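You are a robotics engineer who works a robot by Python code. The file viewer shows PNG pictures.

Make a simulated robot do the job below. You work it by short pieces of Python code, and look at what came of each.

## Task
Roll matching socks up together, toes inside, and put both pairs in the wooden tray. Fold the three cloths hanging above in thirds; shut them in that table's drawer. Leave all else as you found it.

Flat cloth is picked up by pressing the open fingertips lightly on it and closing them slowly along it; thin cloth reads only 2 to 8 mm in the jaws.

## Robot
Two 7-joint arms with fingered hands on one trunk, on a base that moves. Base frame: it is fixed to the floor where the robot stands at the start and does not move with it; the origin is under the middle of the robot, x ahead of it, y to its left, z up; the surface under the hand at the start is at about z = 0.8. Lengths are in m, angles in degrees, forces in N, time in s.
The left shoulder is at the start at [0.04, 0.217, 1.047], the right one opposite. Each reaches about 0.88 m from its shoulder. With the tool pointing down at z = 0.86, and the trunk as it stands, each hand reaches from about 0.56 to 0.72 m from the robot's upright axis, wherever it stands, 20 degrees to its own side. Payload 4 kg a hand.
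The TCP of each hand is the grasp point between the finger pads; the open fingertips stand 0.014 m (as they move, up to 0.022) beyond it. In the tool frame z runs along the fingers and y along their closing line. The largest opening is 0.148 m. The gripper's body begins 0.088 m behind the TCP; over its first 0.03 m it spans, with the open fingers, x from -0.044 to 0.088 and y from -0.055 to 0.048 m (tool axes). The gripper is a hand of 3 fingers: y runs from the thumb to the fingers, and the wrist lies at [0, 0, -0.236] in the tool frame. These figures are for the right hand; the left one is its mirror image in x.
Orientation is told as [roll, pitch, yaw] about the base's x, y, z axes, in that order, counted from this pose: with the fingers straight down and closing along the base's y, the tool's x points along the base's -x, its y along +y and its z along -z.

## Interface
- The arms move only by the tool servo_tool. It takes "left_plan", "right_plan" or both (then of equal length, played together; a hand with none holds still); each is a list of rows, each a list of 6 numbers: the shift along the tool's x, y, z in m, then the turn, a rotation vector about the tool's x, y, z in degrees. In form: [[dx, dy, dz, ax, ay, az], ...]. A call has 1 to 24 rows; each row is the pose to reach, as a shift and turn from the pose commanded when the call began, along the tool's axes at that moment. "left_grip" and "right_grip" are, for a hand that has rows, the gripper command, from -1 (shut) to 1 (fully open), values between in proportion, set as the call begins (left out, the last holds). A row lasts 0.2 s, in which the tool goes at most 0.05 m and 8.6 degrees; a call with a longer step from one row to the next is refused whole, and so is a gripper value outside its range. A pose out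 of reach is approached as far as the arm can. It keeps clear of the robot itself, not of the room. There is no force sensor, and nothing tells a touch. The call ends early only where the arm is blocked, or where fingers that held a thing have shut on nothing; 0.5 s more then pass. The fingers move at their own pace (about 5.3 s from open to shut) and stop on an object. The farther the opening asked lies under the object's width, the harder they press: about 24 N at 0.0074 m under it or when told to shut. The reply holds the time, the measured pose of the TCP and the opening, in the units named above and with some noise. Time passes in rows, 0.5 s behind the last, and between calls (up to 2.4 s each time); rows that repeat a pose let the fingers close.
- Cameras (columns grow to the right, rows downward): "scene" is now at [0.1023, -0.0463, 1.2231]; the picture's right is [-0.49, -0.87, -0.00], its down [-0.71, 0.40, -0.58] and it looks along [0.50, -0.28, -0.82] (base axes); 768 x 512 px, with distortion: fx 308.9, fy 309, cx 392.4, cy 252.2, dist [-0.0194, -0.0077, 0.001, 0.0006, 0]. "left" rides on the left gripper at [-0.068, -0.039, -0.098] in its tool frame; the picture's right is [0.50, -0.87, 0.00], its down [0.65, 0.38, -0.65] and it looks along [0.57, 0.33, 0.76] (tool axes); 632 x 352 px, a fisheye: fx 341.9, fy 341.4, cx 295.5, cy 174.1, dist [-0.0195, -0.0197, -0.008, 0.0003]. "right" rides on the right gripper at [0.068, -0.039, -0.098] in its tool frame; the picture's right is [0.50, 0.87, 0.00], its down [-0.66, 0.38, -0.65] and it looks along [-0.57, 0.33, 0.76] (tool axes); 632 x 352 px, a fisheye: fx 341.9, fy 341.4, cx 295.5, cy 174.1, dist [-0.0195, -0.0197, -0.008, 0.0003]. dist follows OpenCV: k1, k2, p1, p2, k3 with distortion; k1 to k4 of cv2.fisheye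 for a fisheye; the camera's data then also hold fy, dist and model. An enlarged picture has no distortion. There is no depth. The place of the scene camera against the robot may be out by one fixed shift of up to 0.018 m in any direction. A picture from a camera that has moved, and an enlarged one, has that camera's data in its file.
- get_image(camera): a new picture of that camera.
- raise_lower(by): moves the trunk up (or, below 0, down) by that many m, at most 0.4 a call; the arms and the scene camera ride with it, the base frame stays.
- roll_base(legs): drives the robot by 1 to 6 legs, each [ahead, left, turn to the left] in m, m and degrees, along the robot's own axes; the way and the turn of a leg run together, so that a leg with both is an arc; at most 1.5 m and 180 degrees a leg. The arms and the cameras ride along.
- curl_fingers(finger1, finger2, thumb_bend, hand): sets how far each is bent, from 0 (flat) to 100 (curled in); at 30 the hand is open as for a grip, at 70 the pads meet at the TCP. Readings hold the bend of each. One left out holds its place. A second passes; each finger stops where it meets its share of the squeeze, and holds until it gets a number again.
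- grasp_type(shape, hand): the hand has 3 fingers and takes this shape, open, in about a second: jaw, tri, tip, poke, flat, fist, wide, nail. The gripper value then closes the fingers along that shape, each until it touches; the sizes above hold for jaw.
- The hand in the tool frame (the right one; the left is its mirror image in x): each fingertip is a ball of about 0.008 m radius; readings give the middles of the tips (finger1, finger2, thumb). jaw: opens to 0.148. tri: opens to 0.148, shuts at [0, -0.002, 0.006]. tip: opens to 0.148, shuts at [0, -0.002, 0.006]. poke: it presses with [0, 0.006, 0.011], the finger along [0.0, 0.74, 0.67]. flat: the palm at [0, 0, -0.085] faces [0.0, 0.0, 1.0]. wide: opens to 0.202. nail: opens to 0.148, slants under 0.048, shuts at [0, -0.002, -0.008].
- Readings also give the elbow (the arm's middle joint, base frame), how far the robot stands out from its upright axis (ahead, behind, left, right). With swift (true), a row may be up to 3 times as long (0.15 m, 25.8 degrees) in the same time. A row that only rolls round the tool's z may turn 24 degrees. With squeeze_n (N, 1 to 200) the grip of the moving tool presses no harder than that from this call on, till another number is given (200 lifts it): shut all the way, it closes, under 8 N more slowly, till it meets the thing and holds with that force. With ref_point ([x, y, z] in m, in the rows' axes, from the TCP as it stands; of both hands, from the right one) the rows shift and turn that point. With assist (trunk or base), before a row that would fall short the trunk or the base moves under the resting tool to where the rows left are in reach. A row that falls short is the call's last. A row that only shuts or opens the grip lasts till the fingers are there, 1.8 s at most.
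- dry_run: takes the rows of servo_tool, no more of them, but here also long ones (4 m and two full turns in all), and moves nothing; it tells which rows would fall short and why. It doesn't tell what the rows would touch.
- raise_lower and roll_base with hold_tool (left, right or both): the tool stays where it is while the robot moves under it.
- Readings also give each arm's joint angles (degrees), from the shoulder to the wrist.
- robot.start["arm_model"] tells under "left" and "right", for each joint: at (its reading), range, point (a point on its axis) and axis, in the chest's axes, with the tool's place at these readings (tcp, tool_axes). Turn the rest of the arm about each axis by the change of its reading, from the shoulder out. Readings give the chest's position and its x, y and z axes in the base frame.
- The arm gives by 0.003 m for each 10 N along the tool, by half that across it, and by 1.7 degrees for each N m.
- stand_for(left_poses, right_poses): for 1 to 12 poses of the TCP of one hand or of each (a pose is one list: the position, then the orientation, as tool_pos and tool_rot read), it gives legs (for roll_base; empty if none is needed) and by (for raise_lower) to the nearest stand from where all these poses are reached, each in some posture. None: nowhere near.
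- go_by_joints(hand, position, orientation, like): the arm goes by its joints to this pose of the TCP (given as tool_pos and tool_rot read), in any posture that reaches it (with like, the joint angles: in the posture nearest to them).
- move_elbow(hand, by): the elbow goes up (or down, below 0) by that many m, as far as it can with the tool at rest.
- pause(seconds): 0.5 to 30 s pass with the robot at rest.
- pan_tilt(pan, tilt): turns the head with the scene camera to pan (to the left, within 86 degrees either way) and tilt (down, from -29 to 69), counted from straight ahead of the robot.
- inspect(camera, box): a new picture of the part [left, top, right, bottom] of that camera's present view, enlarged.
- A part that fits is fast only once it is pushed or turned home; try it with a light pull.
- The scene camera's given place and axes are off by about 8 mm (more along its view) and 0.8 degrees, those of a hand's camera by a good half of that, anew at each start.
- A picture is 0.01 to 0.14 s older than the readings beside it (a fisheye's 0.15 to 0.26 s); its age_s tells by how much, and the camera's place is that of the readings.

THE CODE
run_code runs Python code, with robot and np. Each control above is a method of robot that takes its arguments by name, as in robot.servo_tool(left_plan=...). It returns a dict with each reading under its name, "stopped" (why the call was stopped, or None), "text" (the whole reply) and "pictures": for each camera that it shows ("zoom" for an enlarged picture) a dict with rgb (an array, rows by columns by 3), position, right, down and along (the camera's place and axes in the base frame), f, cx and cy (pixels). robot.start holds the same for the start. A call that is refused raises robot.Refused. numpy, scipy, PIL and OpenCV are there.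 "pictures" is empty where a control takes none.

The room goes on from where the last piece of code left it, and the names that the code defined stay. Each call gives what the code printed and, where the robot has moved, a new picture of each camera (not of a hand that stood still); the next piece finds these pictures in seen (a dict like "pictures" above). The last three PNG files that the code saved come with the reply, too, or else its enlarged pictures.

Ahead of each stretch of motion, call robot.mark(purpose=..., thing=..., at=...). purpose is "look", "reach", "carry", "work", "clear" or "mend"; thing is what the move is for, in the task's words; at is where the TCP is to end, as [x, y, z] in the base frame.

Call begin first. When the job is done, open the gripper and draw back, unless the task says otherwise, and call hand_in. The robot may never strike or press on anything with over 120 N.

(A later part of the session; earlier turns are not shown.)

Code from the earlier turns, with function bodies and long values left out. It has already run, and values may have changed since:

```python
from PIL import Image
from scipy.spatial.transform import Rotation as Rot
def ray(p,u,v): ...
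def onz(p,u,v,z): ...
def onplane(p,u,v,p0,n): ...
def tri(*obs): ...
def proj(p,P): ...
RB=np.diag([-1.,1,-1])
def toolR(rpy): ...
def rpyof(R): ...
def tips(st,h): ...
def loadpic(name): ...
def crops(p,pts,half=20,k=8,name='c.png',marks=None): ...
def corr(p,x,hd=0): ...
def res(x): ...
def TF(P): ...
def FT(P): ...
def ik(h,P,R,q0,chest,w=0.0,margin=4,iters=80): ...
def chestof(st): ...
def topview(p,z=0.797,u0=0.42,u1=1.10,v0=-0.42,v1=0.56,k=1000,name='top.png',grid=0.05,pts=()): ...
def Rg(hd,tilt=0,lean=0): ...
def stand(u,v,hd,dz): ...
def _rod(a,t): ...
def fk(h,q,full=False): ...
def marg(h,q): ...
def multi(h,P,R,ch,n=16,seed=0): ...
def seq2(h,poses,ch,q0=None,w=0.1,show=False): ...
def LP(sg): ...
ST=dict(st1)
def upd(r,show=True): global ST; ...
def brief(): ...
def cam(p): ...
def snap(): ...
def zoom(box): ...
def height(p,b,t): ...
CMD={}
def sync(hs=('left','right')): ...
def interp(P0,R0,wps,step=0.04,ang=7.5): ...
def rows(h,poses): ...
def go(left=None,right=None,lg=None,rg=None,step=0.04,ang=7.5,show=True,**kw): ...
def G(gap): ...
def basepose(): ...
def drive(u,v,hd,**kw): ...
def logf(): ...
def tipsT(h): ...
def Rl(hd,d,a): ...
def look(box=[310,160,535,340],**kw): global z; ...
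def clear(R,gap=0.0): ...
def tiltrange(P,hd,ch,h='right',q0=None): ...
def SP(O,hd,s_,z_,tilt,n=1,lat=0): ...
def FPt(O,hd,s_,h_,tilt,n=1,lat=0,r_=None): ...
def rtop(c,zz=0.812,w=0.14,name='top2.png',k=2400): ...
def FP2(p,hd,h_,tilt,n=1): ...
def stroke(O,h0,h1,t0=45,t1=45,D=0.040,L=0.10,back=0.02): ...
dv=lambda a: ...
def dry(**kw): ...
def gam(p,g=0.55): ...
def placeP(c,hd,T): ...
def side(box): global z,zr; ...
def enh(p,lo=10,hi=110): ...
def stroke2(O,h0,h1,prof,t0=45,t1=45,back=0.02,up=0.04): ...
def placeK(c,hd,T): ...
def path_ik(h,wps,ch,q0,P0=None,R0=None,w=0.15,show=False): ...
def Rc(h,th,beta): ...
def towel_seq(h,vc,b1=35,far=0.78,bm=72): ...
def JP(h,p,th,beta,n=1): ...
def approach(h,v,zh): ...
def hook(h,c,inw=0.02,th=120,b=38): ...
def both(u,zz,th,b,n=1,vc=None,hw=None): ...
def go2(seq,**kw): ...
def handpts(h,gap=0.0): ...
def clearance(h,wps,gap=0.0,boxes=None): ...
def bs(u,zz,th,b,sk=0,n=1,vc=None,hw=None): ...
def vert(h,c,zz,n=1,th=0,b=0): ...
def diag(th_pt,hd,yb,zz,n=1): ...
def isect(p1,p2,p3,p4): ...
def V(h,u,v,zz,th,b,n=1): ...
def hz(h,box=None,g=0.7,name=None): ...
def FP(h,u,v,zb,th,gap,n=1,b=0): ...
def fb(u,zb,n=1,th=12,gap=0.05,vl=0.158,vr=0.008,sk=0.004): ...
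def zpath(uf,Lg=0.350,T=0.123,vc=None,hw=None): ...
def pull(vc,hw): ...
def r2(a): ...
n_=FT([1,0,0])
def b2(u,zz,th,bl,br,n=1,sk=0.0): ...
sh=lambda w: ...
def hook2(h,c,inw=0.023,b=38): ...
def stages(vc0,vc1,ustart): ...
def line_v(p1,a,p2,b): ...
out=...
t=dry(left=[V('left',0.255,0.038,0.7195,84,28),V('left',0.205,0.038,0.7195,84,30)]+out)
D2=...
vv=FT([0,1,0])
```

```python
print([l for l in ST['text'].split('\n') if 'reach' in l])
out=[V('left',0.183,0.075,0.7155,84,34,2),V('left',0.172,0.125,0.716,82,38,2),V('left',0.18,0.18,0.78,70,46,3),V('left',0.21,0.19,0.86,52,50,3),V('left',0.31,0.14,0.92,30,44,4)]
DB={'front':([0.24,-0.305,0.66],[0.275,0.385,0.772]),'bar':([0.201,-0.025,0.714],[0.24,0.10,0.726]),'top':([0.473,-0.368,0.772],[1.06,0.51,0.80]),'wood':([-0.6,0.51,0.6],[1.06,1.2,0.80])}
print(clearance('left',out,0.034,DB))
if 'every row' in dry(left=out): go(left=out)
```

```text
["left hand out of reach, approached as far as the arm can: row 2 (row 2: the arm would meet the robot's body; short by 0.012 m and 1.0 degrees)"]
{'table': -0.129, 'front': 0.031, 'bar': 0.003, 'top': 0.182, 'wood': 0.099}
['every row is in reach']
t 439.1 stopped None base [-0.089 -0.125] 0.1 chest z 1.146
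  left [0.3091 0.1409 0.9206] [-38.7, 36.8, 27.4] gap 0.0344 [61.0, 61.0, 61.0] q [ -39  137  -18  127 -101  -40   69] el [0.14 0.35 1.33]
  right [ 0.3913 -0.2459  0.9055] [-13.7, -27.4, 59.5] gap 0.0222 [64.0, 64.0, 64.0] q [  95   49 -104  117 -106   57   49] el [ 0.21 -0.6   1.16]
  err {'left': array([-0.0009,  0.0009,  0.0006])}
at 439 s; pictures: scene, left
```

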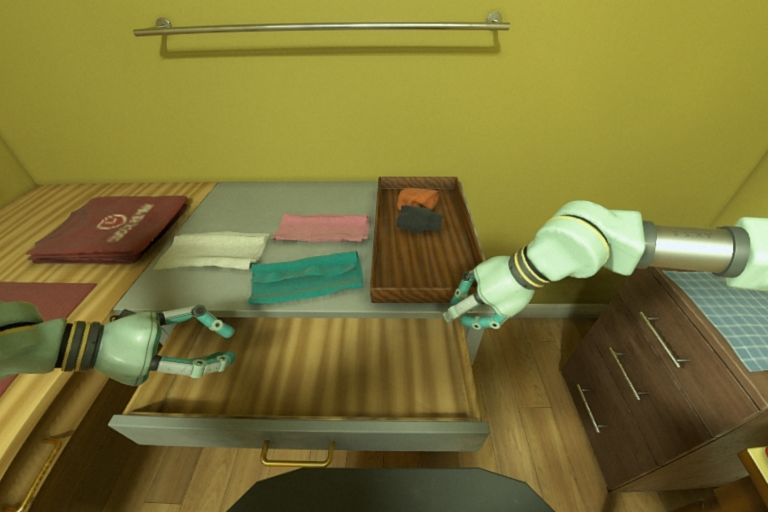

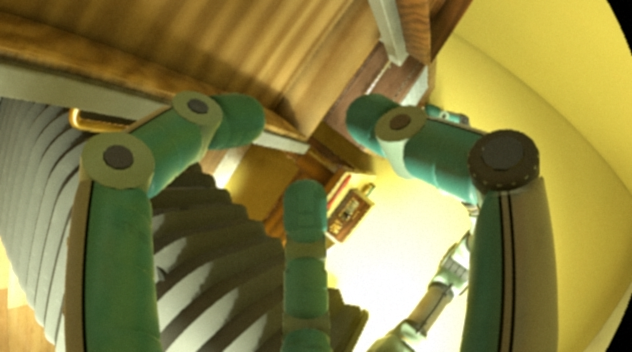

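```python
UE=0.473;ZF=0.685
DB={'front':([0.24,-0.305,0.66],[0.273,0.385,0.772]),'wallL':([0.24,0.352,0.66],[0.9,0.37,0.762]),'wallR':([0.24,-0.29,0.66],[0.9,-0.272,0.762]),
    'top':([UE,-0.368,0.772],[1.06,0.51,0.80]),'tray':([0.495,-0.345,0.8],[1.005,-0.081,0.851]),'floor':([0.24,-0.29,0.66],[0.9,0.37,ZF]),'wood':([-0.6,0.51,0.6],[1.06,1.2,0.80])}
def hpts(h,fg,tg):
    A=handpts(h,fg);B_=handpts(h,tg);A[:4]=B_[:4];return A
def clr(h,wps,fg=0.0,tg=0.0,start=None):
    H=hpts(h,fg,tg);out={}
    for P,R in interp(*(start or CMD[h]),wps,0.015,4):
        Q=TF(P+H[:,:3]@R.T)
        for k,(a,b) in DB.items():
            d=np.linalg.norm(np.maximum(np.maximum(np.array(a)-Q,Q-np.array(b)),0),axis=1)-H[:,3];out[k]=min(out.get(k,9),d.min())
    return {k:round(float(v),3) for k,v in out.items() if v<0.03}
def LOW(h,u,v,zb,th,b,n=1):
    """shut fingers: lowest fingertip ball's bottom at zb, over (u,v)"""
    R=Rc(h,th,b);T_=[TF(R@np.array([s*0.008,0.005,0.006])) for s in(-1,1)];t=min(T_,key=lambda x:x[2])
    return (list(np.array([u,v,zb+0.008])-t),R,n)
def drag(pl,pr,ql,qr,zb,th=28,bl=(22,30),br=(10,16),n=7):
    F=lambda p,q,zz,k,m:(LOW('left',p[0],p[1],zz,th,bl[k],m),LOW('right',q[0],q[1],zz,th,br[k],m))
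    return [F(pl,pr,zb+0.06,0,3),F(pl,pr,zb+0.012,0,2),F(pl,pr,zb,0,2),F(ql,qr,zb,1,n),F(np.array(ql)-[0.002,0],np.array(qr)-[0.002,0],zb+0.035,1,2)]
def under(vc,hw,b=40):
    B=lambda u,zz,th,bb,n: both(u,zz,th,bb,n,vc=vc,hw=hw)
    return [B(0.42,0.845,45,b,3),B(0.385,0.80,68,b+2,3),B(0.40,0.755,80,b+2,3),B(UE-0.018,0.756,80,b,3),B(UE-0.017,0.791,80,b,3)]
def greenlay(vc0,vc1,hw):
    B=lambda u,zz,th,bb,n,vc: both(u,zz,th,bb,n,vc=vc,hw=hw)
    a=[B(0.462,0.85,60,40,3,vc0),B(0.46,0.93,36,40,3,vc0),B(0.425,0.985,22,40,3,vc0)]
    b=[B(0.36,0.95,8,40,4,(vc0+vc1)/2),B(0.285,0.915,0,40,4,vc1),B(0.285,0.90,0,38,2,vc1),B(0.335,0.862,6,34,3,vc1),B(0.39,0.83,18,28,3,vc1),B(0.435,0.778,30,24,3,vc1)]
    c=[B(0.40,0.768,26,22,2,vc1),B(0.36,0.745,20,18,2,vc1),B(0.338,0.712,16,14,3,vc1)]
    return a,b,c
gd=drag((0.539,0.165),(0.578,-0.016),(0.481,0.166),(0.481,-0.019),0.8015)
segs=[gd,under(0.073,0.09)]+list(greenlay(0.073,-0.085,0.09))
for i,h in enumerate(('left','right')):
    st=None
    for k,s in enumerate(segs):
        w=[x[i] for x in s];print(h,k,clr(h,w,0,0.07 if k<2 else 0,st if st else (FT(w[0][0]),w[0][1])));st=(FT(w[-1][0]),w[-1][1])
q0={'left':[82,62,-88,113,-97,63,25],'right':ST['right_joint angles']}
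for bu,bv in((-0.089,-0.04),(-0.089,0.0),(-0.089,0.04),(-0.06,0.0)):
    ch=stand(bu,bv,0,0.10);o=[]
    for i,h in enumerate(('left','right')):
        q=q0[h];r_=[]
        for s in segs: m,q,el=path_ik(h,[x[i] for x in s],ch,q,w=0.2);r_.append(m)
        o.append(r_)
    print(bu,bv,o)
```

```text
left 0 {'top': 0.001}
left 1 {'front': -0.046, 'wallL': -0.024, 'top': 0.002}
left 2 {'front': 0.015, 'top': 0.004}
left 3 {'top': 0.01}
left 4 {'front': 0.012, 'top': 0.02, 'floor': 0.017}
right 0 {'top': 0.002, 'tray': 0.014}
right 1 {'front': -0.046, 'top': 0.002}
right 2 {'front': 0.015, 'top': 0.004}
right 3 {'top': 0.01, 'tray': 0.027}
right 4 {'front': 0.012, 'wallR': 0.026, 'top': 0.02, 'floor': 0.017}
-0.089 -0.04 [[38, 29, 34, 8, 7], [21, -56, -21, 17, 10]]
-0.089 0.0 [[37, 19, 31, 6, 5], [21, -23, 3, 20, 13]]
-0.089 0.04 [[36, 10, 24, 5, 5], [21, 2, 11, 23, 17]]
-0.06 0.0 [[35, 13, 25, -6, -7], [16, -36, -8, 14, 8]]
at 439 s; pictures: none, as the robot has not moved
```

```python
def under(vc,hw,b=40,th=56):
    B=lambda u,zz,t,bb,n: both(u,zz,t,bb,n,vc=vc,hw=hw)
    return [B(0.43,0.84,38,b-2,3),B(0.405,0.80,48,b,2),B(0.412,0.76,th-2,b,3),B(UE-0.018,0.758,th,b,3),B(UE-0.016,0.791,th+4,b,3)]
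def hpts(h,fg,tg):
    A=handpts(h,fg)
    if tg>0.06: A[:3]=[[0,-0.078,-0.052,0.013],[0,-0.082,-0.018,0.012],[0,-0.086,0.004,0.008]]
    else: A[:4]=handpts(h,tg)[:4]
    return A
for b in(40,46):
  segs=[gd,under(0.073,0.09,b)]+list(greenlay(0.073,-0.085,0.09))
  for i,h in enumerate(('left','right')):
    w=[x[i] for x in segs[1]];print(h,clr(h,w,0,0.08,(FT(w[0][0]),w[0][1])))
  for bu,bv in((-0.089,0.0),(-0.089,0.04),(-0.11,0.02)):
    ch=stand(bu,bv,0,0.10);o=[]
    for i,h in enumerate(('left','right')):
        q=q0[h];r_=[]
        for s in segs: m,q,el=path_ik(h,[x[i] for x in s],ch,q,w=0.2);r_.append(m)
        o.append(r_)
    print(b,bu,bv,o)
ch=stand(-0.089,0.02,0,0.10);q=q0['left']
for s in segs[:3]: m,q,el=path_ik('left',[x[0] for x in s],ch,q,w=0.2)
path_ik('left',[x[0] for x in segs[3]+segs[4]],ch,q,w=0.2,show=True)
```

```text
left {'top': 0.004}
right {'top': 0.004, 'tray': 0.024}
40 -0.089 0.0 [[37, 24, 31, 6, 5], [21, -16, 4, 20, 13]]
40 -0.089 0.04 [[36, 13, 24, 5, 5], [21, 2, 11, 23, 17]]
40 -0.11 0.02 [[36, 23, 32, 10, 9], [25, 2, 10, 26, 19]]
left {'front': 0.025, 'wallL': 0.03, 'top': -0.006}
right {'front': 0.025, 'top': -0.006, 'tray': 0.013}
46 -0.089 0.0 [[37, 34, 31, 6, 5], [21, 8, 4, 20, 13]]
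46 -0.089 0.04 [[36, 32, 23, 5, 5], [21, 15, 10, 23, 17]]
46 -0.11 0.02 [[36, 37, 30, 10, 9], [25, 14, 9, 26, 19]]
    [0.39 0.13 0.97] [  70   50  -63  115 -109   76   34] 29 [0.19 0.5  1.07]
    [0.36 0.09 0.96] [  71   46  -67  118 -110   76   44] 26 [0.21 0.48 1.07]
    [0.33 0.05 0.94] [  71   42  -72  123 -114   74   55] 21 [0.23 0.46 1.06]
    [0.29 0.01 0.92] [  71   36  -76  126 -118   72   66] 18 [0.24 0.43 1.05]
    [0.29 0.01 0.9 ] [  72   36  -79  125 -120   71   67] 19 [0.25 0.43 1.06]
    [0.31 0.01 0.89] [  73   35  -83  121 -122   69   66] 23 [0.25 0.42 1.06]
    [0.34 0.01 0.87] [  74   33  -87  117 -124   67   64] 27 [0.26 0.41 1.06]
    [0.37 0.01 0.85] [  76   31  -91  115 -131   66   66] 29 [0.27 0.4  1.07]
    [0.39 0.01 0.84] [  77   29  -94  112 -138   65   68] 26 [0.27 0.39 1.07]
    [0.41 0.01 0.81] [  75   27  -97  110 -148   63   71] 16 [0.27 0.38 1.05]
    [0.44 0.01 0.78] [  71   26  -99  106 -158   63   73] 6 [0.27 0.37 1.03]
    [0.4  0.01 0.77] [  72   25 -101  110 -159   68   76] 5 [0.27 0.37 1.03]
    [0.36 0.01 0.75] [  72   22 -105  112 -157   73   79] 7 [0.28 0.35 1.04]
    [0.34 0.01 0.72] [  72   19 -109  109 -155   74   82] 9 [0.28 0.33 1.03]
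at 439 s; pictures: none, as the robot has not moved
```

```python
robot.mark(purpose='reach',thing='green cloth',at=list(FT([0.578,-0.016,0.82])))
drive(-0.10,0.03,0)
for h in('right','left'): upd(robot.curl_fingers(finger1=69,finger2=69,thumb_bend=27,hand=h),False);print(ST[h+'_fingertips'])
ud=under(0.073,0.09,42)
dry(left=[x[0] for x in gd+ud],right=[x[1] for x in gd+ud])
p=snap();topview(gam(p,0.8),z=0.804,u0=0.42,u1=0.90,v0=-0.13,v1=0.53,k=1300,name='top.png')
Z1=zoom([290,230,450,337]);Image.fromarray(Z1['rgb']).save('z.png')
```

```text
t 441.0 stopped None base [-0.098  0.03 ] 0.1 chest z 1.146
  left [0.2995 0.2967 0.9202] [-38.9, 36.8, 27.3] gap 0.0344 [61.0, 61.0, 61.0] q [ -39  137  -18  127 -101  -40   69] el [0.13 0.5  1.33]
  right [ 0.3814 -0.0899  0.9056] [-13.7, -27.3, 59.5] gap 0.0222 [64.0, 64.0, 64.0] q [  95   49 -104  117 -106   57   49] el [ 0.2  -0.44  1.16]
[[0.0089, 0.0054, 0.0066], [-0.009, 0.0051, 0.0059], [0.0003, -0.0786, 0.0069]]
[[-0.0092, 0.0055, 0.0055], [0.0089, 0.0055, 0.0063], [0.0001, -0.0785, 0.0071]]
['left hand would fall short: row 1, 2, 3, 4, 5, 6, 7, 8, 9, 10 (row 1: joint 1, 2 at its end (1 is at the shoulder); short by 0.046 m and 4.0 degrees; another posture of the arm reaches the last pose; with assist the robot looks for a place from which the rows are in reach)']
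at 444 s; pictures: scene, right, left, top.png, z.png
```

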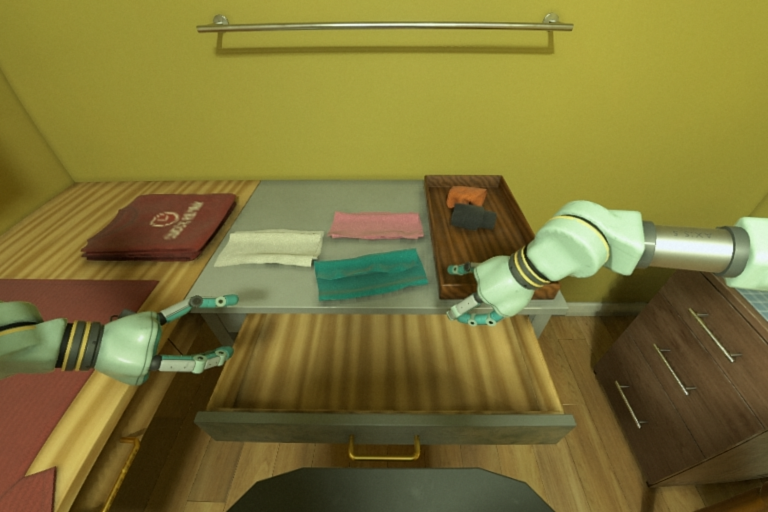

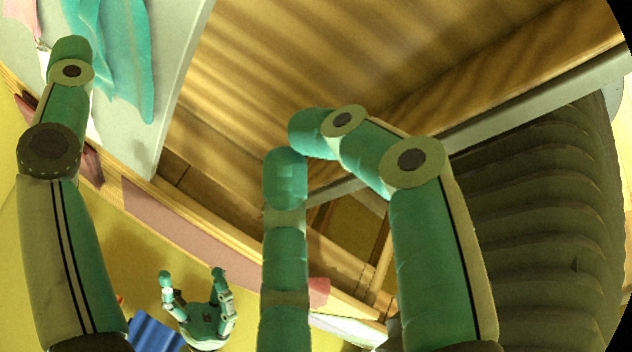

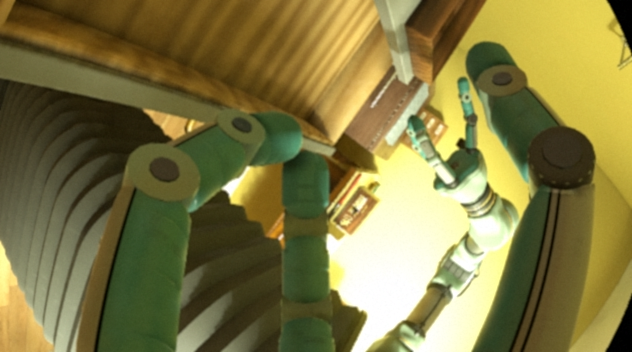

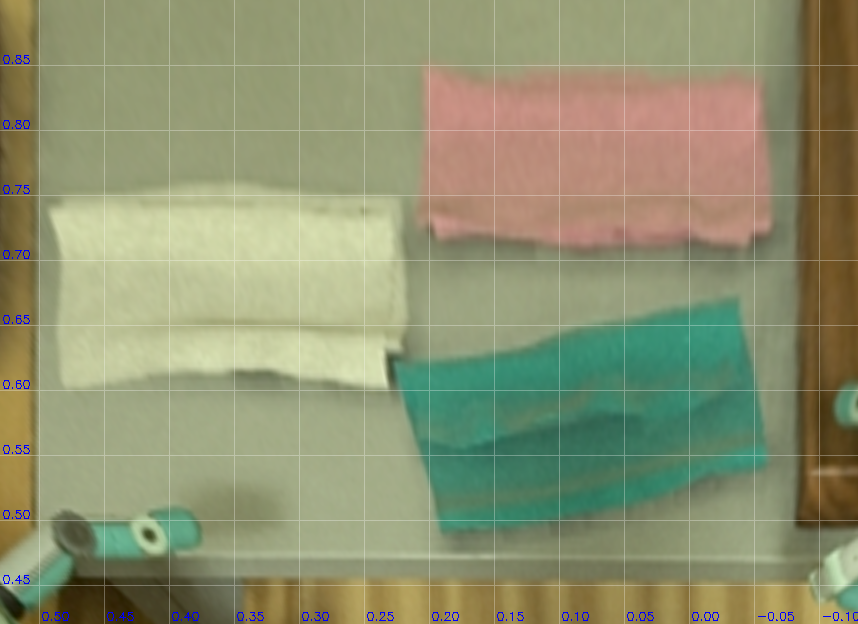

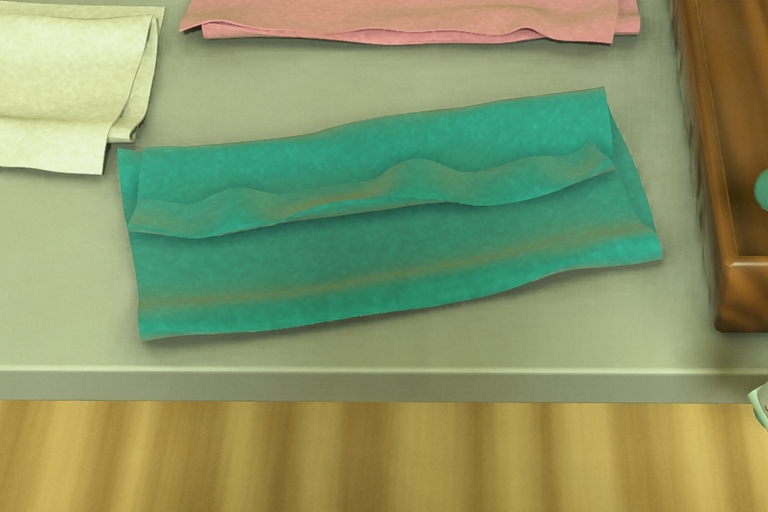

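```python
h='left';ch=chestof(ST);q=np.array(ST[h+'_joint angles'],float);P0,R0=CMD[h];prev=None
for it in range(140):
    p_,r_,pts,axs=fk(h,q,True)
    J=np.vstack([np.cross(axs,p_-pts).T,0.3*axs.T]);nv=np.linalg.svd(J)[2][-1]
    if prev is None: nv=nv*(-1 if nv[1]>0 else 1)
    elif nv@prev<0: nv=-nv
    prev=nv;q,e,a,el=ik(h,P0,R0,q+3*nv,ch,margin=0,iters=6)
    if it%8==0: print(np.round(q).astype(int),np.round(TF(el),2),round(e,4))
HR=seen['right'];DRz=hz('right',[130,0,370,240],0.7)
Z2=zoom([180,290,420,450]);Image.fromarray(gam(Z2,0.7)['rgb']).save('z.png')
```

```text
[ -39  136  -16  126 -103  -38   70] [0.13 0.51 1.33] 0.0
[ -36  128  -12  126 -119  -27   78] [0.09 0.54 1.31] 0.0
[ -34  122   -8  126 -136  -20   92] [0.07 0.56 1.29] 0.0
[ -33  118   -6  126 -154  -17  107] [0.06 0.57 1.27] 0.0
[ -33  116   -4  126 -164  -16  116] [0.05 0.58 1.26] 0.0
[ -33  116   -4  126 -164  -16  116] [0.05 0.58 1.26] 0.0
[ -33  116   -4  126 -164  -16  116] [0.05 0.58 1.26] 0.0
[ -33  116   -4  126 -164  -16  116] [0.05 0.58 1.26] 0.0
[ -33  116   -4  126 -164  -16  116] [0.05 0.58 1.26] 0.0
[ -33  116   -4  126 -164  -16  116] [0.05 0.58 1.26] 0.0
[ -33  116   -4  126 -164  -16  116] [0.05 0.58 1.26] 0.0
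[ -33  116   -4  126 -164  -16  116] [0.05 0.58 1.26] 0.0
[ -33  116   -4  126 -164  -16  116] [0.05 0.58 1.26] 0.0
[ -33  116   -4  126 -164  -16  116] [0.05 0.58 1.26] 0.0
[ -33  116   -4  126 -164  -16  116] [0.05 0.58 1.26] 0.0
[ -33  116   -4  126 -164  -16  116] [0.05 0.58 1.26] 0.0
[ -33  116   -4  126 -164  -16  116] [0.05 0.58 1.26] 0.0
[ -33  116   -4  126 -164  -16  116] [0.05 0.58 1.26] 0.0
at 444 s; pictures: zr.png, z.png
```

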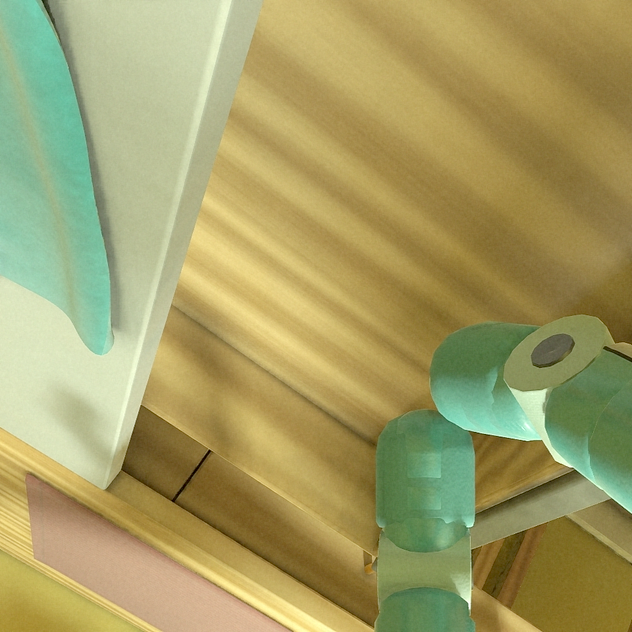

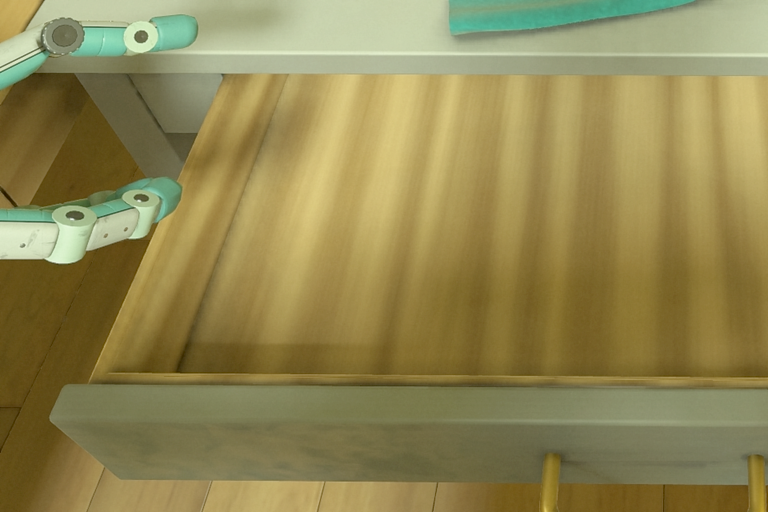

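```python
h='left';qa=np.array(ST[h+'_joint angles'],float);H=hpts(h,0,0.08)
def simj(qb,show=False):
    lo=9;dev=0;res=[]
    for s in np.linspace(0,1,21):
        q=qa+(qb-qa)*s;p_,r_,pts,axs=fk(h,q,True);P=ch[1]@p_+ch[0];R=ch[1]@r_
        Q=TF(P+H[:,:3]@R.T);lo=min(lo,(Q[:,2]-H[:,3]).min());res.append(TF(P))
        if show and int(round(s*20))%2==0: print('  ',np.round(TF(P),2),'el',np.round(TF(ch[1]@pts[3]+ch[0]),2),'low',round((Q[:,2]-H[:,3]).min(),3))
    res=np.array(res);return round(lo,3),np.round(res.min(0),2),np.round(res.max(0),2)
cands=[]
for tgt_,th,b in(((0.45,0.22,0.96),28,30),((0.40,0.28,0.98),30,44),((0.45,0.25,1.0),40,50)):
    for like in([85,60,-90,115,-100,60,25],[50,70,-50,118,-100,55,20],[25,80,-30,118,-100,50,20]):
        qb,e,a,el=ik(h,FT(tgt_),Rc(h,th,b),like,ch)
        print(tgt_,np.round(qb).astype(int),round(e,4),simj(qb));cands.append((tgt_,th,b,qb))
def line_u(p1,a,p2,b):
    A=[];y=[]
    for p_,px in((p1,a),(p2,b)):
        o,d=ray(p_,*px);o=TF(o);d=TF(d);nrm=np.array([d[2],-d[1]]);A.append(nrm);y.append(nrm@o[[1,2]])
    return np.round(np.linalg.solve(A,y),4)
print('floor/left wall',line_u(DRz,(280,385),Z2,(222,250)),'wall top outer',line_u(DRz,(250,478),Z2,(135,270)))
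print('table edge',line_v(DRz,(176,200),Z2,(400,53)),line_v(DRz,(200,200),Z2,(400,75)),np.round(TF(onz(DRz,176,200,0.799)),4),np.round(TF(onz(Z2,400,53,0.799)),4))
print('green loop',[np.round(TF(onz(Z1,a,b,0.804)),3) for a,b in((141,340),(400,313),(662,259))],np.round(TF(onz(DRz,103,354,0.804)),3))
```

```text
(0.45, 0.22, 0.96) [  89   58  -89  111 -108   58   30] 0.0 (np.float64(0.863), array([0.3 , 0.22, 0.89]), array([0.45, 0.47, 0.96]))
(0.45, 0.22, 0.96) [  68   55  -60  111 -120   77   22] 0.0 (np.float64(0.867), array([0.3 , 0.22, 0.89]), array([0.45, 0.46, 0.96]))
(0.45, 0.22, 0.96) [  60   51  -47  111 -127   87   17] 0.0 (np.float64(0.867), array([0.3 , 0.22, 0.89]), array([0.45, 0.45, 0.96]))
(0.4, 0.28, 0.98) [ 81  73 -82 111 -79  52  -1] 0.0 (np.float64(0.896), array([0.3 , 0.28, 0.92]), array([0.4 , 0.49, 0.98]))
(0.4, 0.28, 0.98) [ 56  69 -49 111 -91  65   1] 0.0 (np.float64(0.898), array([0.3 , 0.28, 0.92]), array([0.4 , 0.46, 0.98]))
(0.4, 0.28, 0.98) [ 45  65 -34 111 -99  74   0] 0.0 (np.float64(0.898), array([0.3 , 0.28, 0.92]), array([0.4 , 0.45, 0.98]))
(0.45, 0.25, 1.0) [ 76  66 -77 104 -72  46 -12] 0.0 (np.float64(0.895), array([0.3 , 0.25, 0.92]), array([0.45, 0.5 , 1.  ]))
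(0.45, 0.25, 1.0) [ 56  62 -48 104 -88  60  -8] 0.0 (np.float64(0.898), array([0.3 , 0.25, 0.92]), array([0.45, 0.47, 1.  ]))
(0.45, 0.25, 1.0) [ 48  57 -34 104 -97  69  -9] 0.0 (np.float64(0.898), array([0.3 , 0.25, 0.92]), array([0.45, 0.46, 1.  ]))
floor/left wall [0.3538 0.692 ] wall top outer [0.3659 0.7668]
table edge [0.4853 0.7873] [0.4865 0.7595] [0.4803 0.0603 0.799 ] [0.476  0.2248 0.799 ]
green loop [array([0.489, 0.19 , 0.804]), array([0.505, 0.068, 0.804]), array([ 0.539, -0.061,  0.804])] [0.498 0.221 0.804]
at 444 s; pictures: none, as the robot has not moved
```

```python
ZF=0.69;UE=0.476
DB['floor']=([0.24,-0.29,0.66],[0.9,0.37,ZF]);DB['top']=([UE,-0.368,0.772],[1.06,0.51,0.80])
Rt=Rc('left',30,42);e_=Rot.from_matrix(Rt@RB.T).as_euler('xyz',degrees=True);assert np.allclose(toolR(e_),Rt,atol=1e-6)
tp=[0.42,0.26,0.98];qb,e,a,el=ik('left',FT(tp),Rt,[65,66,-60,111,-90,60,3],ch);print(np.round(qb),simj(qb))
robot.mark(purpose='reach',thing='green cloth',at=list(FT([0.539,0.165,0.82])))
upd(robot.go_by_joints(hand='left',position=[float(x) for x in FT(tp)],orientation=[float(x) for x in e_],like=[float(x) for x in qb]));sync()
ud=under(0.073,0.09,41)
dry(left=[x[0] for x in gd+ud],right=[x[1] for x in gd+ud])
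```

```text
[ 66.  66. -62. 110. -94.  62.   7.] (np.float64(0.897), array([0.3 , 0.26, 0.92]), array([0.42, 0.47, 0.98]))
t 448.4 stopped None base [-0.098  0.03 ] 0.1 chest z 1.1457
  left [0.4197 0.2607 0.9794] [-37.9, 35.4, 28.6] gap 0.0809 [69.0, 69.0, 30.0] q [ 66  67 -61 110 -93  62   6] el [0.1  0.57 1.09]
  right [ 0.3813 -0.0912  0.9055] [-13.7, -27.4, 59.5] gap 0.08 [69.0, 69.0, 30.0] q [  96   49 -104  117 -106   57   49] el [ 0.2  -0.44  1.16]
['every row is in reach']
at 448 s; pictures: scene, left
```

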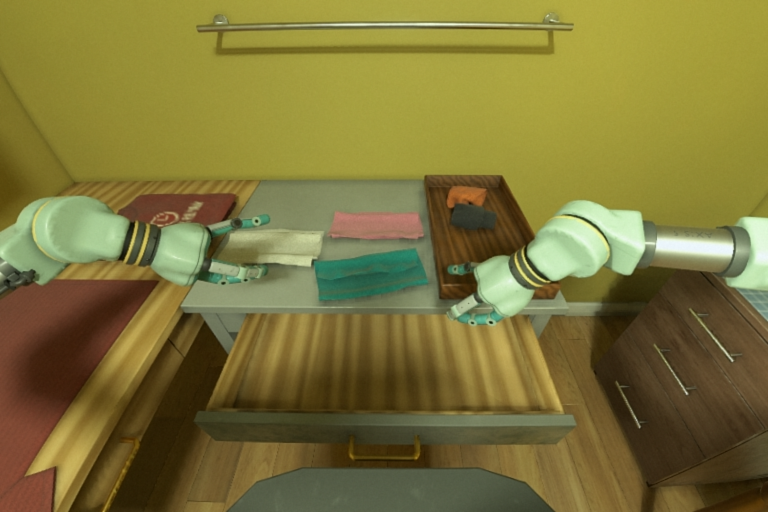

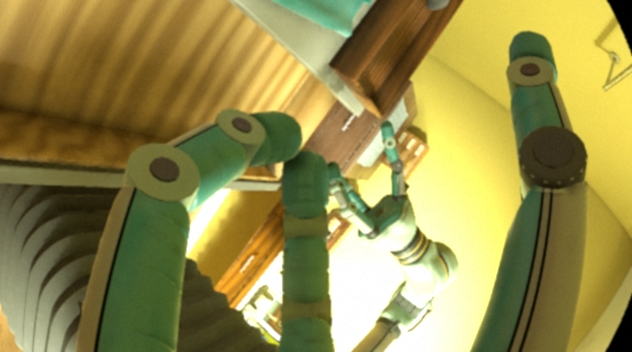

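```python
gd=drag((0.539,0.165),(0.578,-0.016),(0.484,0.167),(0.486,-0.018),0.8015)
pre=(V('left',0.48,0.21,0.93,29,32,2),V('right',0.47,-0.03,0.905,20,18,2))
for i,h in enumerate(('left','right')): print(clr(h,[x[i] for x in [pre]+gd],0,0.08))
robot.mark(purpose='work',thing='green cloth',at=list(FT([0.486,-0.018,0.816])))
go2([pre]+gd+[under(0.073,0.09,41)[0]])
Z1=zoom([290,240,450,347]);Image.fromarray(Z1['rgb']).save('z.png')
```

```text
{'top': 0.001}
{'top': 0.002, 'tray': 0.014}
['every row is in reach']
t 453.7 stopped None base [-0.098  0.03 ] 0.1 chest z 1.147
  left [0.4312 0.1663 0.8465] [-44.8, 29.6, 26.8] gap 0.0808 [69.0, 69.0, 30.0] q [  52   54  -68  114 -128   43   32] el [0.13 0.53 1.01]
  right [ 0.4303 -0.0207  0.8457] [-45.0, -29.7, 79.4] gap 0.0796 [69.0, 69.0, 30.0] q [  76   44 -102  115 -154   35   76] el [ 0.22 -0.42  1.07]
  err {'left': array([ 0.0009, -0.0005,  0.0004]), 'right': array([ 0.    ,  0.0001, -0.0004])}
at 454 s; pictures: scene, right, left, z.png
```

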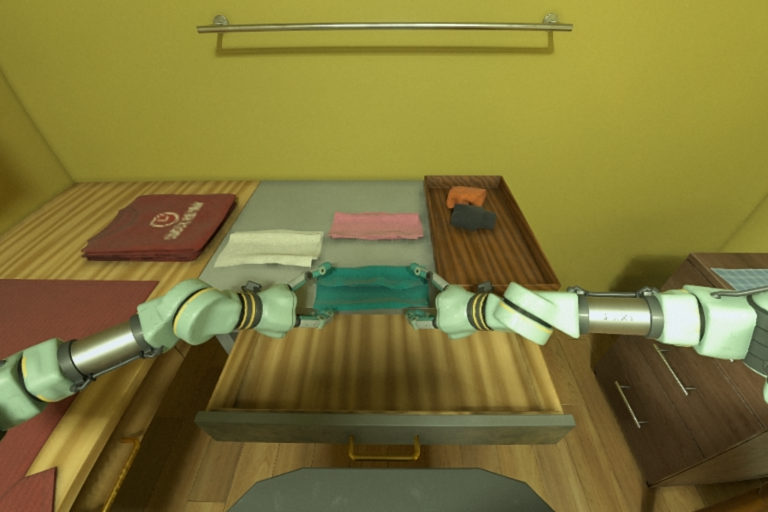

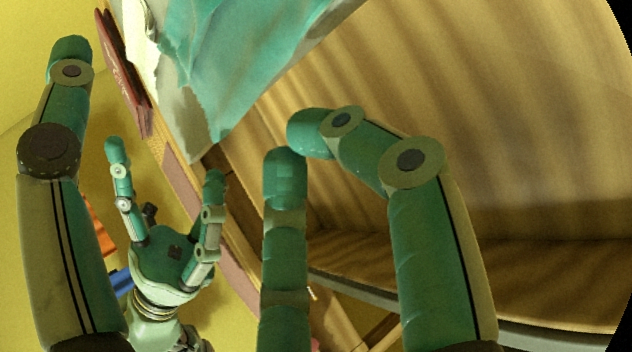

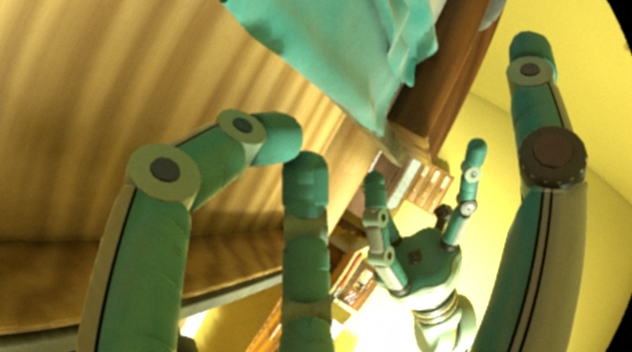

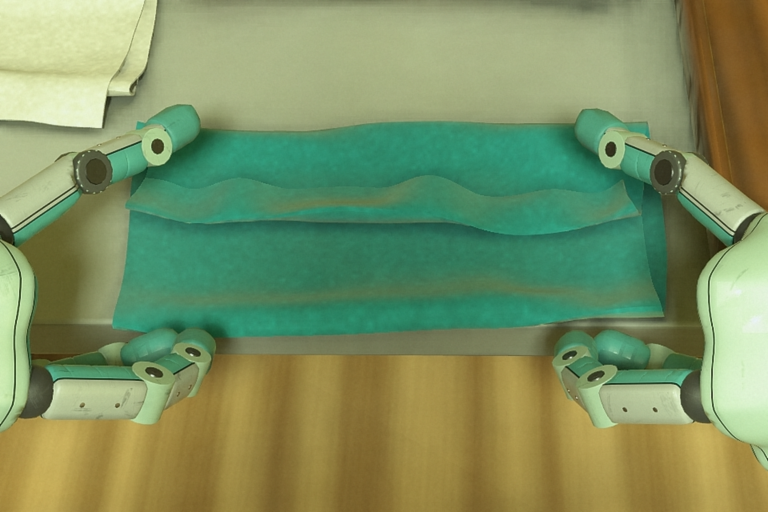

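```python
pts_=[TF(onz(Z1,a,b,0.803)) for a,b in((112,327),(250,335),(400,331),(560,322),(663,316))];print(np.round(pts_,3))
def drag(pl,pr,ql,qr,zb,th=28,bl=(22,30),br=(10,16),n=7,hover=0.06):
    F=lambda p,q,zz,k,m:(LOW('left',p[0],p[1],zz,th,bl[k],m),LOW('right',q[0],q[1],zz,th,br[k],m))
    return [F(pl,pr,zb+hover,0,3),F(pl,pr,zb+0.006,0,2),F(pl,pr,zb,0,3),F(ql,qr,zb,1,n),F(ql,qr,zb,1,2),F(np.array(ql)-[0.002,0],np.array(qr)-[0.002,0],zb+0.035,1,2)]
ul=np.interp(0.167,[p_[1] for p_ in pts_][::-1],[p_[0] for p_ in pts_][::-1]);ur=np.interp(-0.018,[p_[1] for p_ in pts_][::-1],[p_[0] for p_ in pts_][::-1]);print(ul,ur)
gd=drag((ul+0.048,0.167),(ur+0.048,-0.018),(0.485,0.167),(0.485,-0.018),0.801,th=30,bl=(28,30),br=(16,18),n=4,hover=0.04)
for i,h in enumerate(('left','right')): print(clr(h,[x[i] for x in gd],0,0.08))
robot.mark(purpose='mend',thing='green cloth',at=list(FT([0.486,-0.018,0.816])))
go2(gd+under(0.073,0.09,41)[:2])
Z1=zoom([290,250,450,357]);Image.fromarray(Z1['rgb']).save('z.png')
```

```text
[[ 0.469  0.2    0.803]
 [ 0.465  0.135  0.803]
 [ 0.467  0.066  0.803]
 [ 0.472 -0.008  0.803]
 [ 0.475 -0.056  0.803]]
0.46701085754683813 0.47243866053882017
{'top': -0.0}
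{'top': 0.002, 'tray': 0.012}
['every row is in reach']
t 459.3 stopped None base [-0.098  0.03 ] 0.1 chest z 1.1454
  left [0.4049 0.1662 0.8062] [-55.6, 26.0, 20.4] gap 0.0806 [69.0, 69.0, 30.0] q [  37   55  -64  116 -143   29   37] el [0.09 0.53 0.97]
  right [ 0.4046 -0.0212  0.8059] [-55.7, -26.1, 85.9] gap 0.0796 [69.0, 69.0, 30.0] q [  42   44  -71  117 -164   40   52] el [ 0.14 -0.42  0.94]
  err {'left': array([ 0.0006, -0.0007,  0.0002]), 'right': array([ 0.0003, -0.0002, -0.0001])}
at 459 s; pictures: scene, right, left, z.png
```

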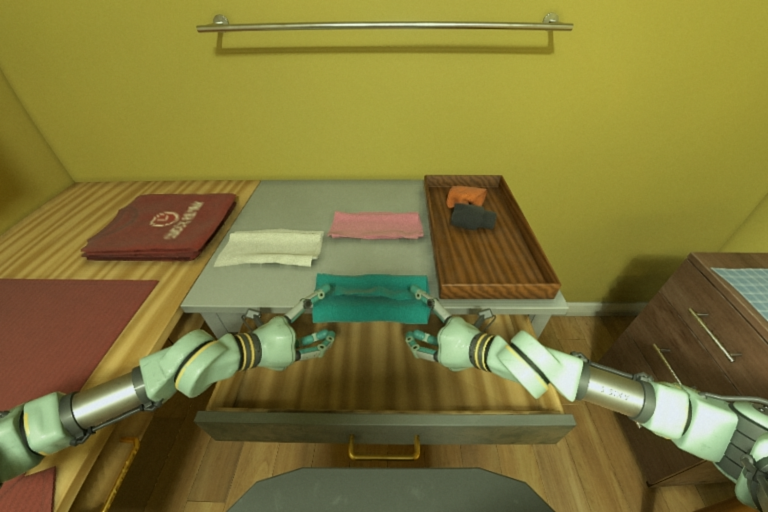

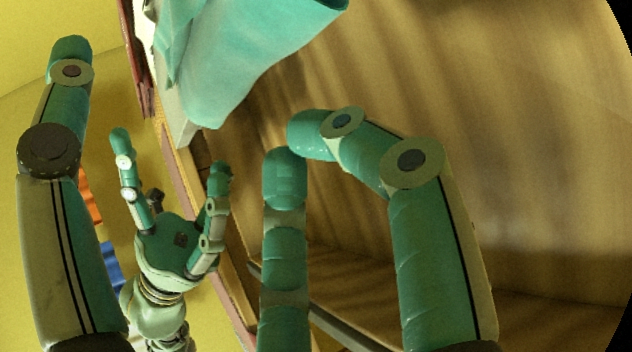

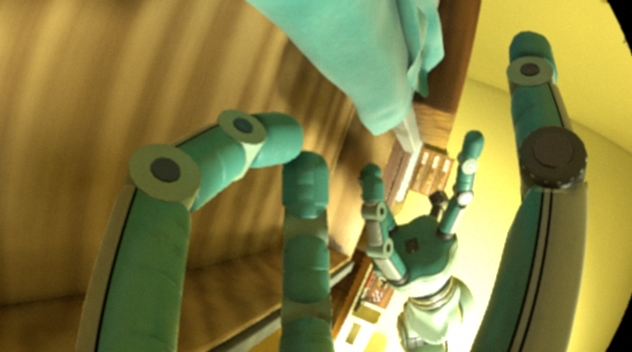

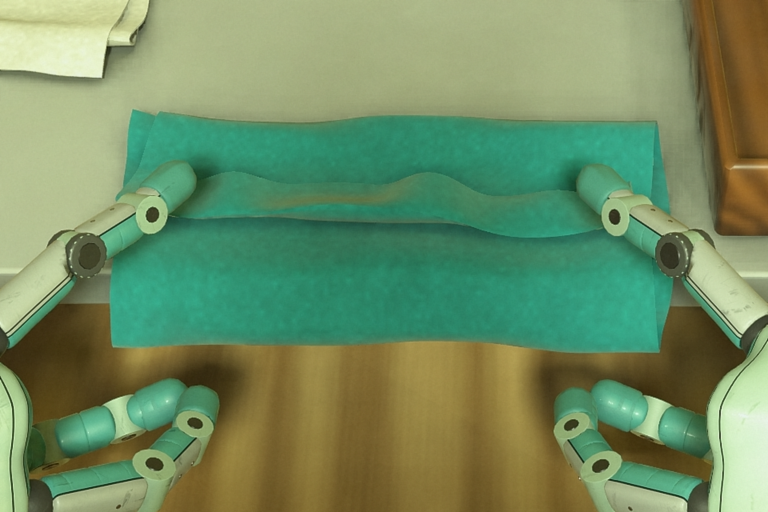

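```python
HR=seen['right'];HL=seen['left']
for nm,obs in(('L',[(Z1,112,346),(HR,215,128)]),('R',[(Z1,658,352),(HL,377,134)]),('R',[(Z1,658,352),(HR,347,8)]),('R',[(HL,377,134),(HR,347,8)])):
    x,e=tri(*obs);print(nm,np.round(TF(x),4),e)
ud=under(0.072,0.09,41)[2:]
for i,h in enumerate(('left','right')): print(clr(h,[x[i] for x in ud],0,0.08))
a_,b_,c_=greenlay(0.072,-0.085,0.09)
dry(left=[x[0] for x in ud+a_+b_+c_],right=[x[1] for x in ud+a_+b_+c_])
```

```text
L [0.4534 0.2005 0.7797] [0.0047, 0.0047]
R [ 0.4473 -0.0524  0.783 ] [0.005, 0.005]
R [ 0.4465 -0.0521  0.7806] [0.0029, 0.0029]
R [ 0.4498 -0.0535  0.7847] [0.0019, 0.0019]
{'top': 0.004}
{'top': 0.004, 'tray': 0.02}
['every row is in reach']
at 459 s; pictures: scene
```

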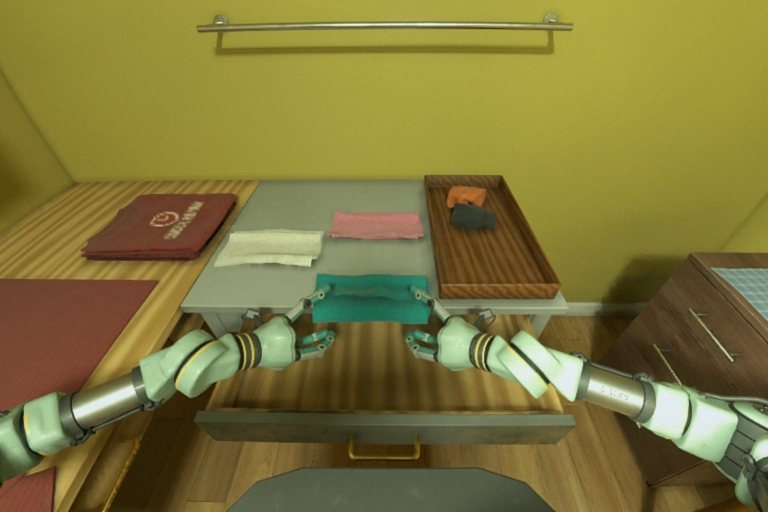

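```python
B=lambda u,zz,t,bb,n: both(u,zz,t,bb,n,vc=0.072,hw=0.09)
ud=[B(0.418,0.764,54,41,3),B(UE-0.017,0.759,57,41,3),B(UE-0.016,0.764,58,41,2),B(UE-0.016,0.793,60,41,3)]
robot.mark(purpose='reach',thing='green cloth',at=list(FT([0.46,-0.018,0.793])))
go2(ud)
Z1=zoom([290,250,450,357]);Image.fromarray(Z1['rgb']).save('z.png')
```

```text
['every row is in reach']
t 462.1 stopped None base [-0.098  0.03 ] 0.1 chest z 1.146
  left [0.4587 0.1658 0.7987] [-66.3, 19.5, 16.0] gap 0.0806 [69.0, 69.0, 30.0] q [  36   50  -62  104 -141   16   29] el [0.1  0.51 0.95]
  right [ 0.4581 -0.0214  0.7992] [-66.2, -19.0, 89.9] gap 0.0796 [69.0, 69.0, 30.0] q [  30   36  -53  106 -156   33   26] el [ 0.11 -0.38  0.89]
  err {'left': array([ 0.0006, -0.0001, -0.    ]), 'right': array([0.0001, 0.0005, 0.0005])}
at 462 s; pictures: scene, right, left, z.png
```

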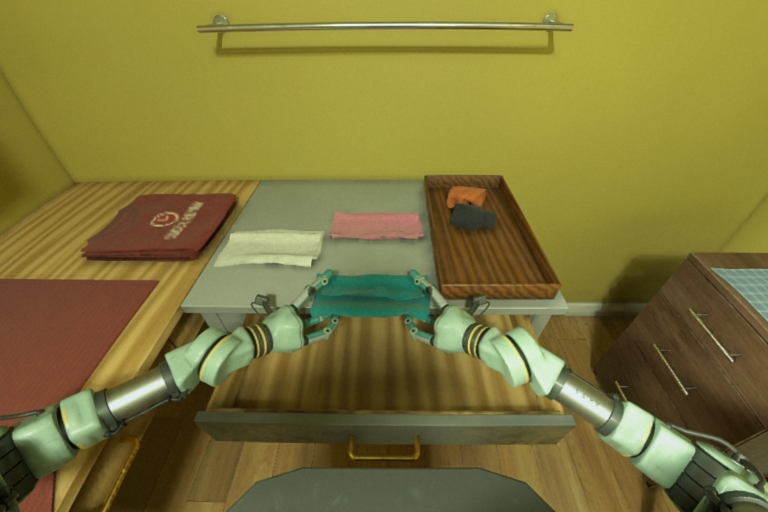

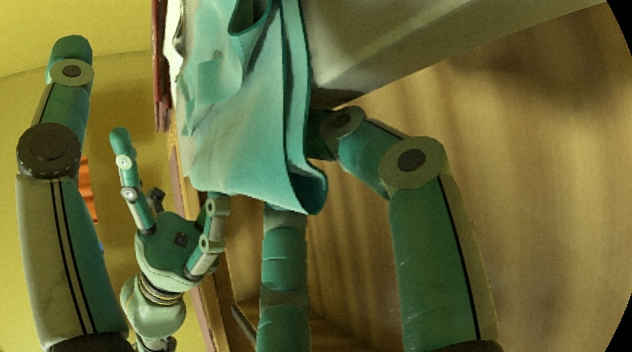

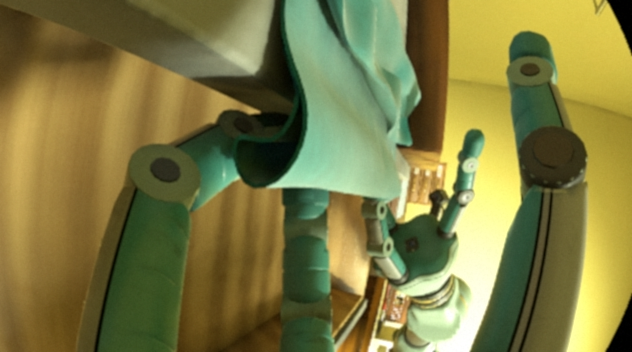

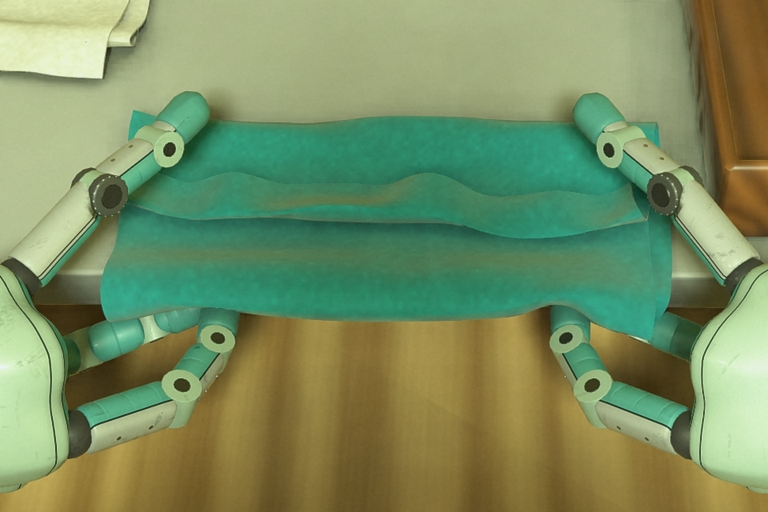

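```python
for h in('left','right'): print(np.round(proj(Z1,tips(ST,h))))
for h in('left','right'):
    r=upd(robot.curl_fingers(finger1=70,finger2=70,thumb_bend=74,hand=h),False);print(r[h+'_bend'],r[h+'_finger_gap'])
robot.mark(purpose='carry',thing='green cloth',at=list(FT([0.462,-0.018,0.85])))
go2([B(0.462,0.82,56,41,2),B(0.464,0.85,50,40,2)])
Z1=zoom([290,240,450,347]);Image.fromarray(Z1['rgb']).save('z.png')
```

```text
[[184. 304.]
 [207. 314.]
 [179. 112.]]
[[594. 303.]
 [568. 313.]
 [587. 113.]]
[69.0, 69.0, 69.0] 0.0034
[69.0, 69.0, 69.0] 0.0027
['every row is in reach']
t 466.3 stopped None base [-0.098  0.03 ] 0.1 chest z 1.1465
  left [0.4637 0.1653 0.8563] [-57.3, 24.5, 20.2] gap 0.0034 [68.0, 69.0, 69.0] q [  49   53  -66  110 -133   32   31] el [0.13 0.52 1.  ]
  right [ 0.4631 -0.0215  0.8563] [-56.9, -24.4, 85.4] gap 0.0023 [68.0, 69.0, 69.0] q [  41   38  -54  112 -151   51   29] el [ 0.15 -0.39  0.93]
  err {'left': array([ 0.0007, -0.0006,  0.0003]), 'right': array([0.0001, 0.0003, 0.0003])}
at 466 s; pictures: scene, right, left, z.png
```

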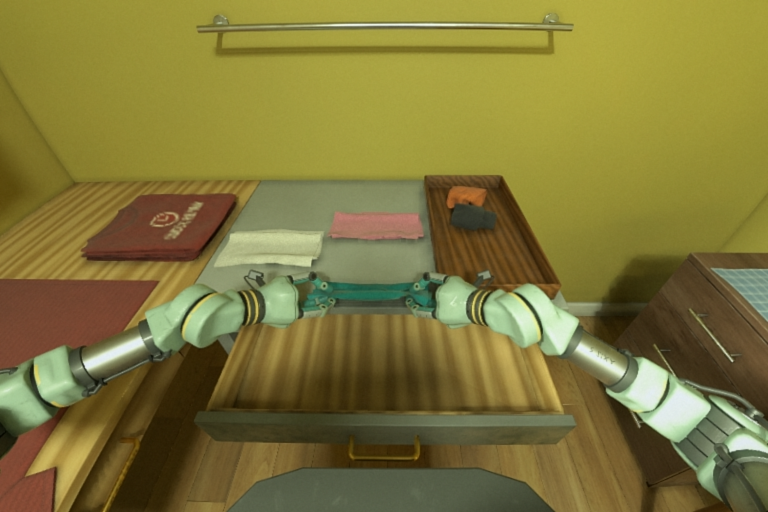

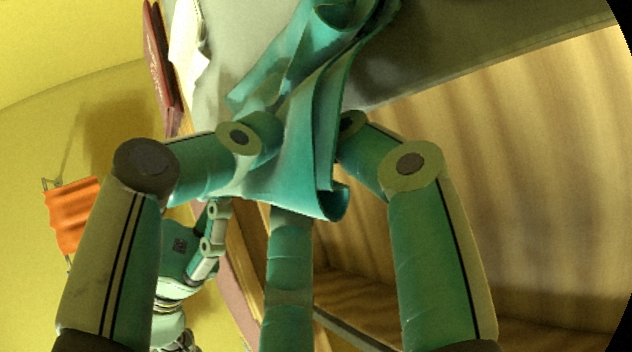

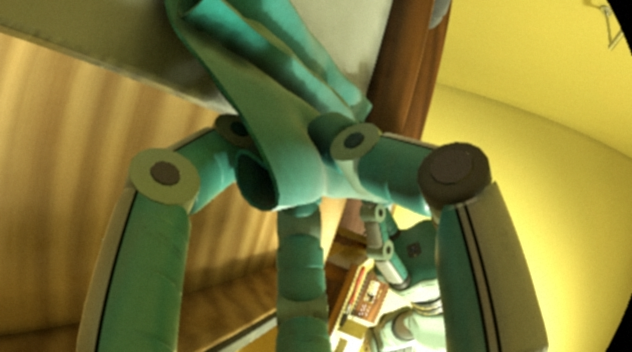

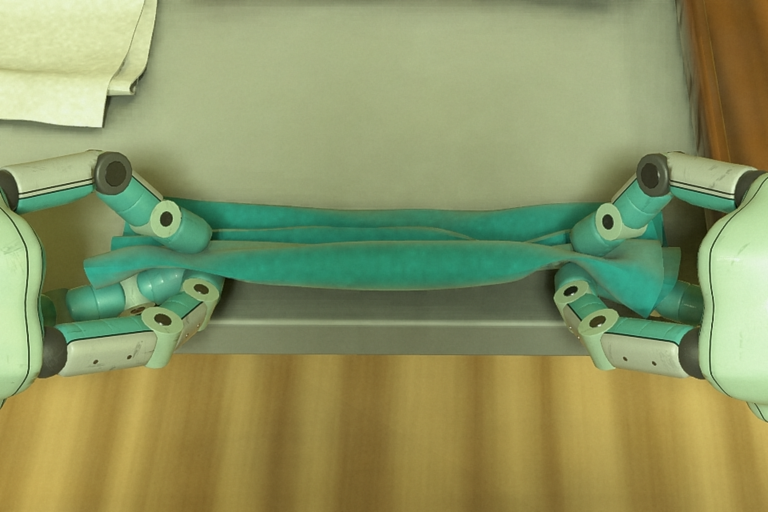

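```python
VC=0.072;HW=0.09
robot.mark(purpose='carry',thing='green cloth',at=list(FT([0.37,-0.12,0.97])))
go2([both(0.462,0.93,36,40,4),both(0.435,0.99,24,40,3),both(0.37,0.97,10,36,4,vc=-0.02)])
Z1=zoom([310,240,520,420]);Image.fromarray(Z1['rgb']).save('z.png')
HR=robot.get_image(camera='right')['pictures']['right'];HL=robot.get_image(camera='left')['pictures']['left']
```

```text
['every row is in reach']
t 469.1 stopped None base [-0.098  0.03 ] 0.1 chest z 1.1466
  left [0.3734 0.072  0.9756] [-11.9, 35.2, 46.2] gap 0.0036 [68.0, 69.0, 70.0] q [  80   41  -73  116 -112   78   49] el [0.23 0.46 1.11]
  right [ 0.3734 -0.1137  0.9757] [-12.3, -35.5, 60.3] gap 0.0023 [68.0, 68.0, 69.0] q [  65   51  -52  116 -113   93   28] el [ 0.18 -0.46  1.06]
  err {'left': array([ 0.0003, -0.0015,  0.0001]), 'right': array([ 0.0003, -0.0001,  0.0002])}
at 469 s; pictures: scene, right, left, z.png
```

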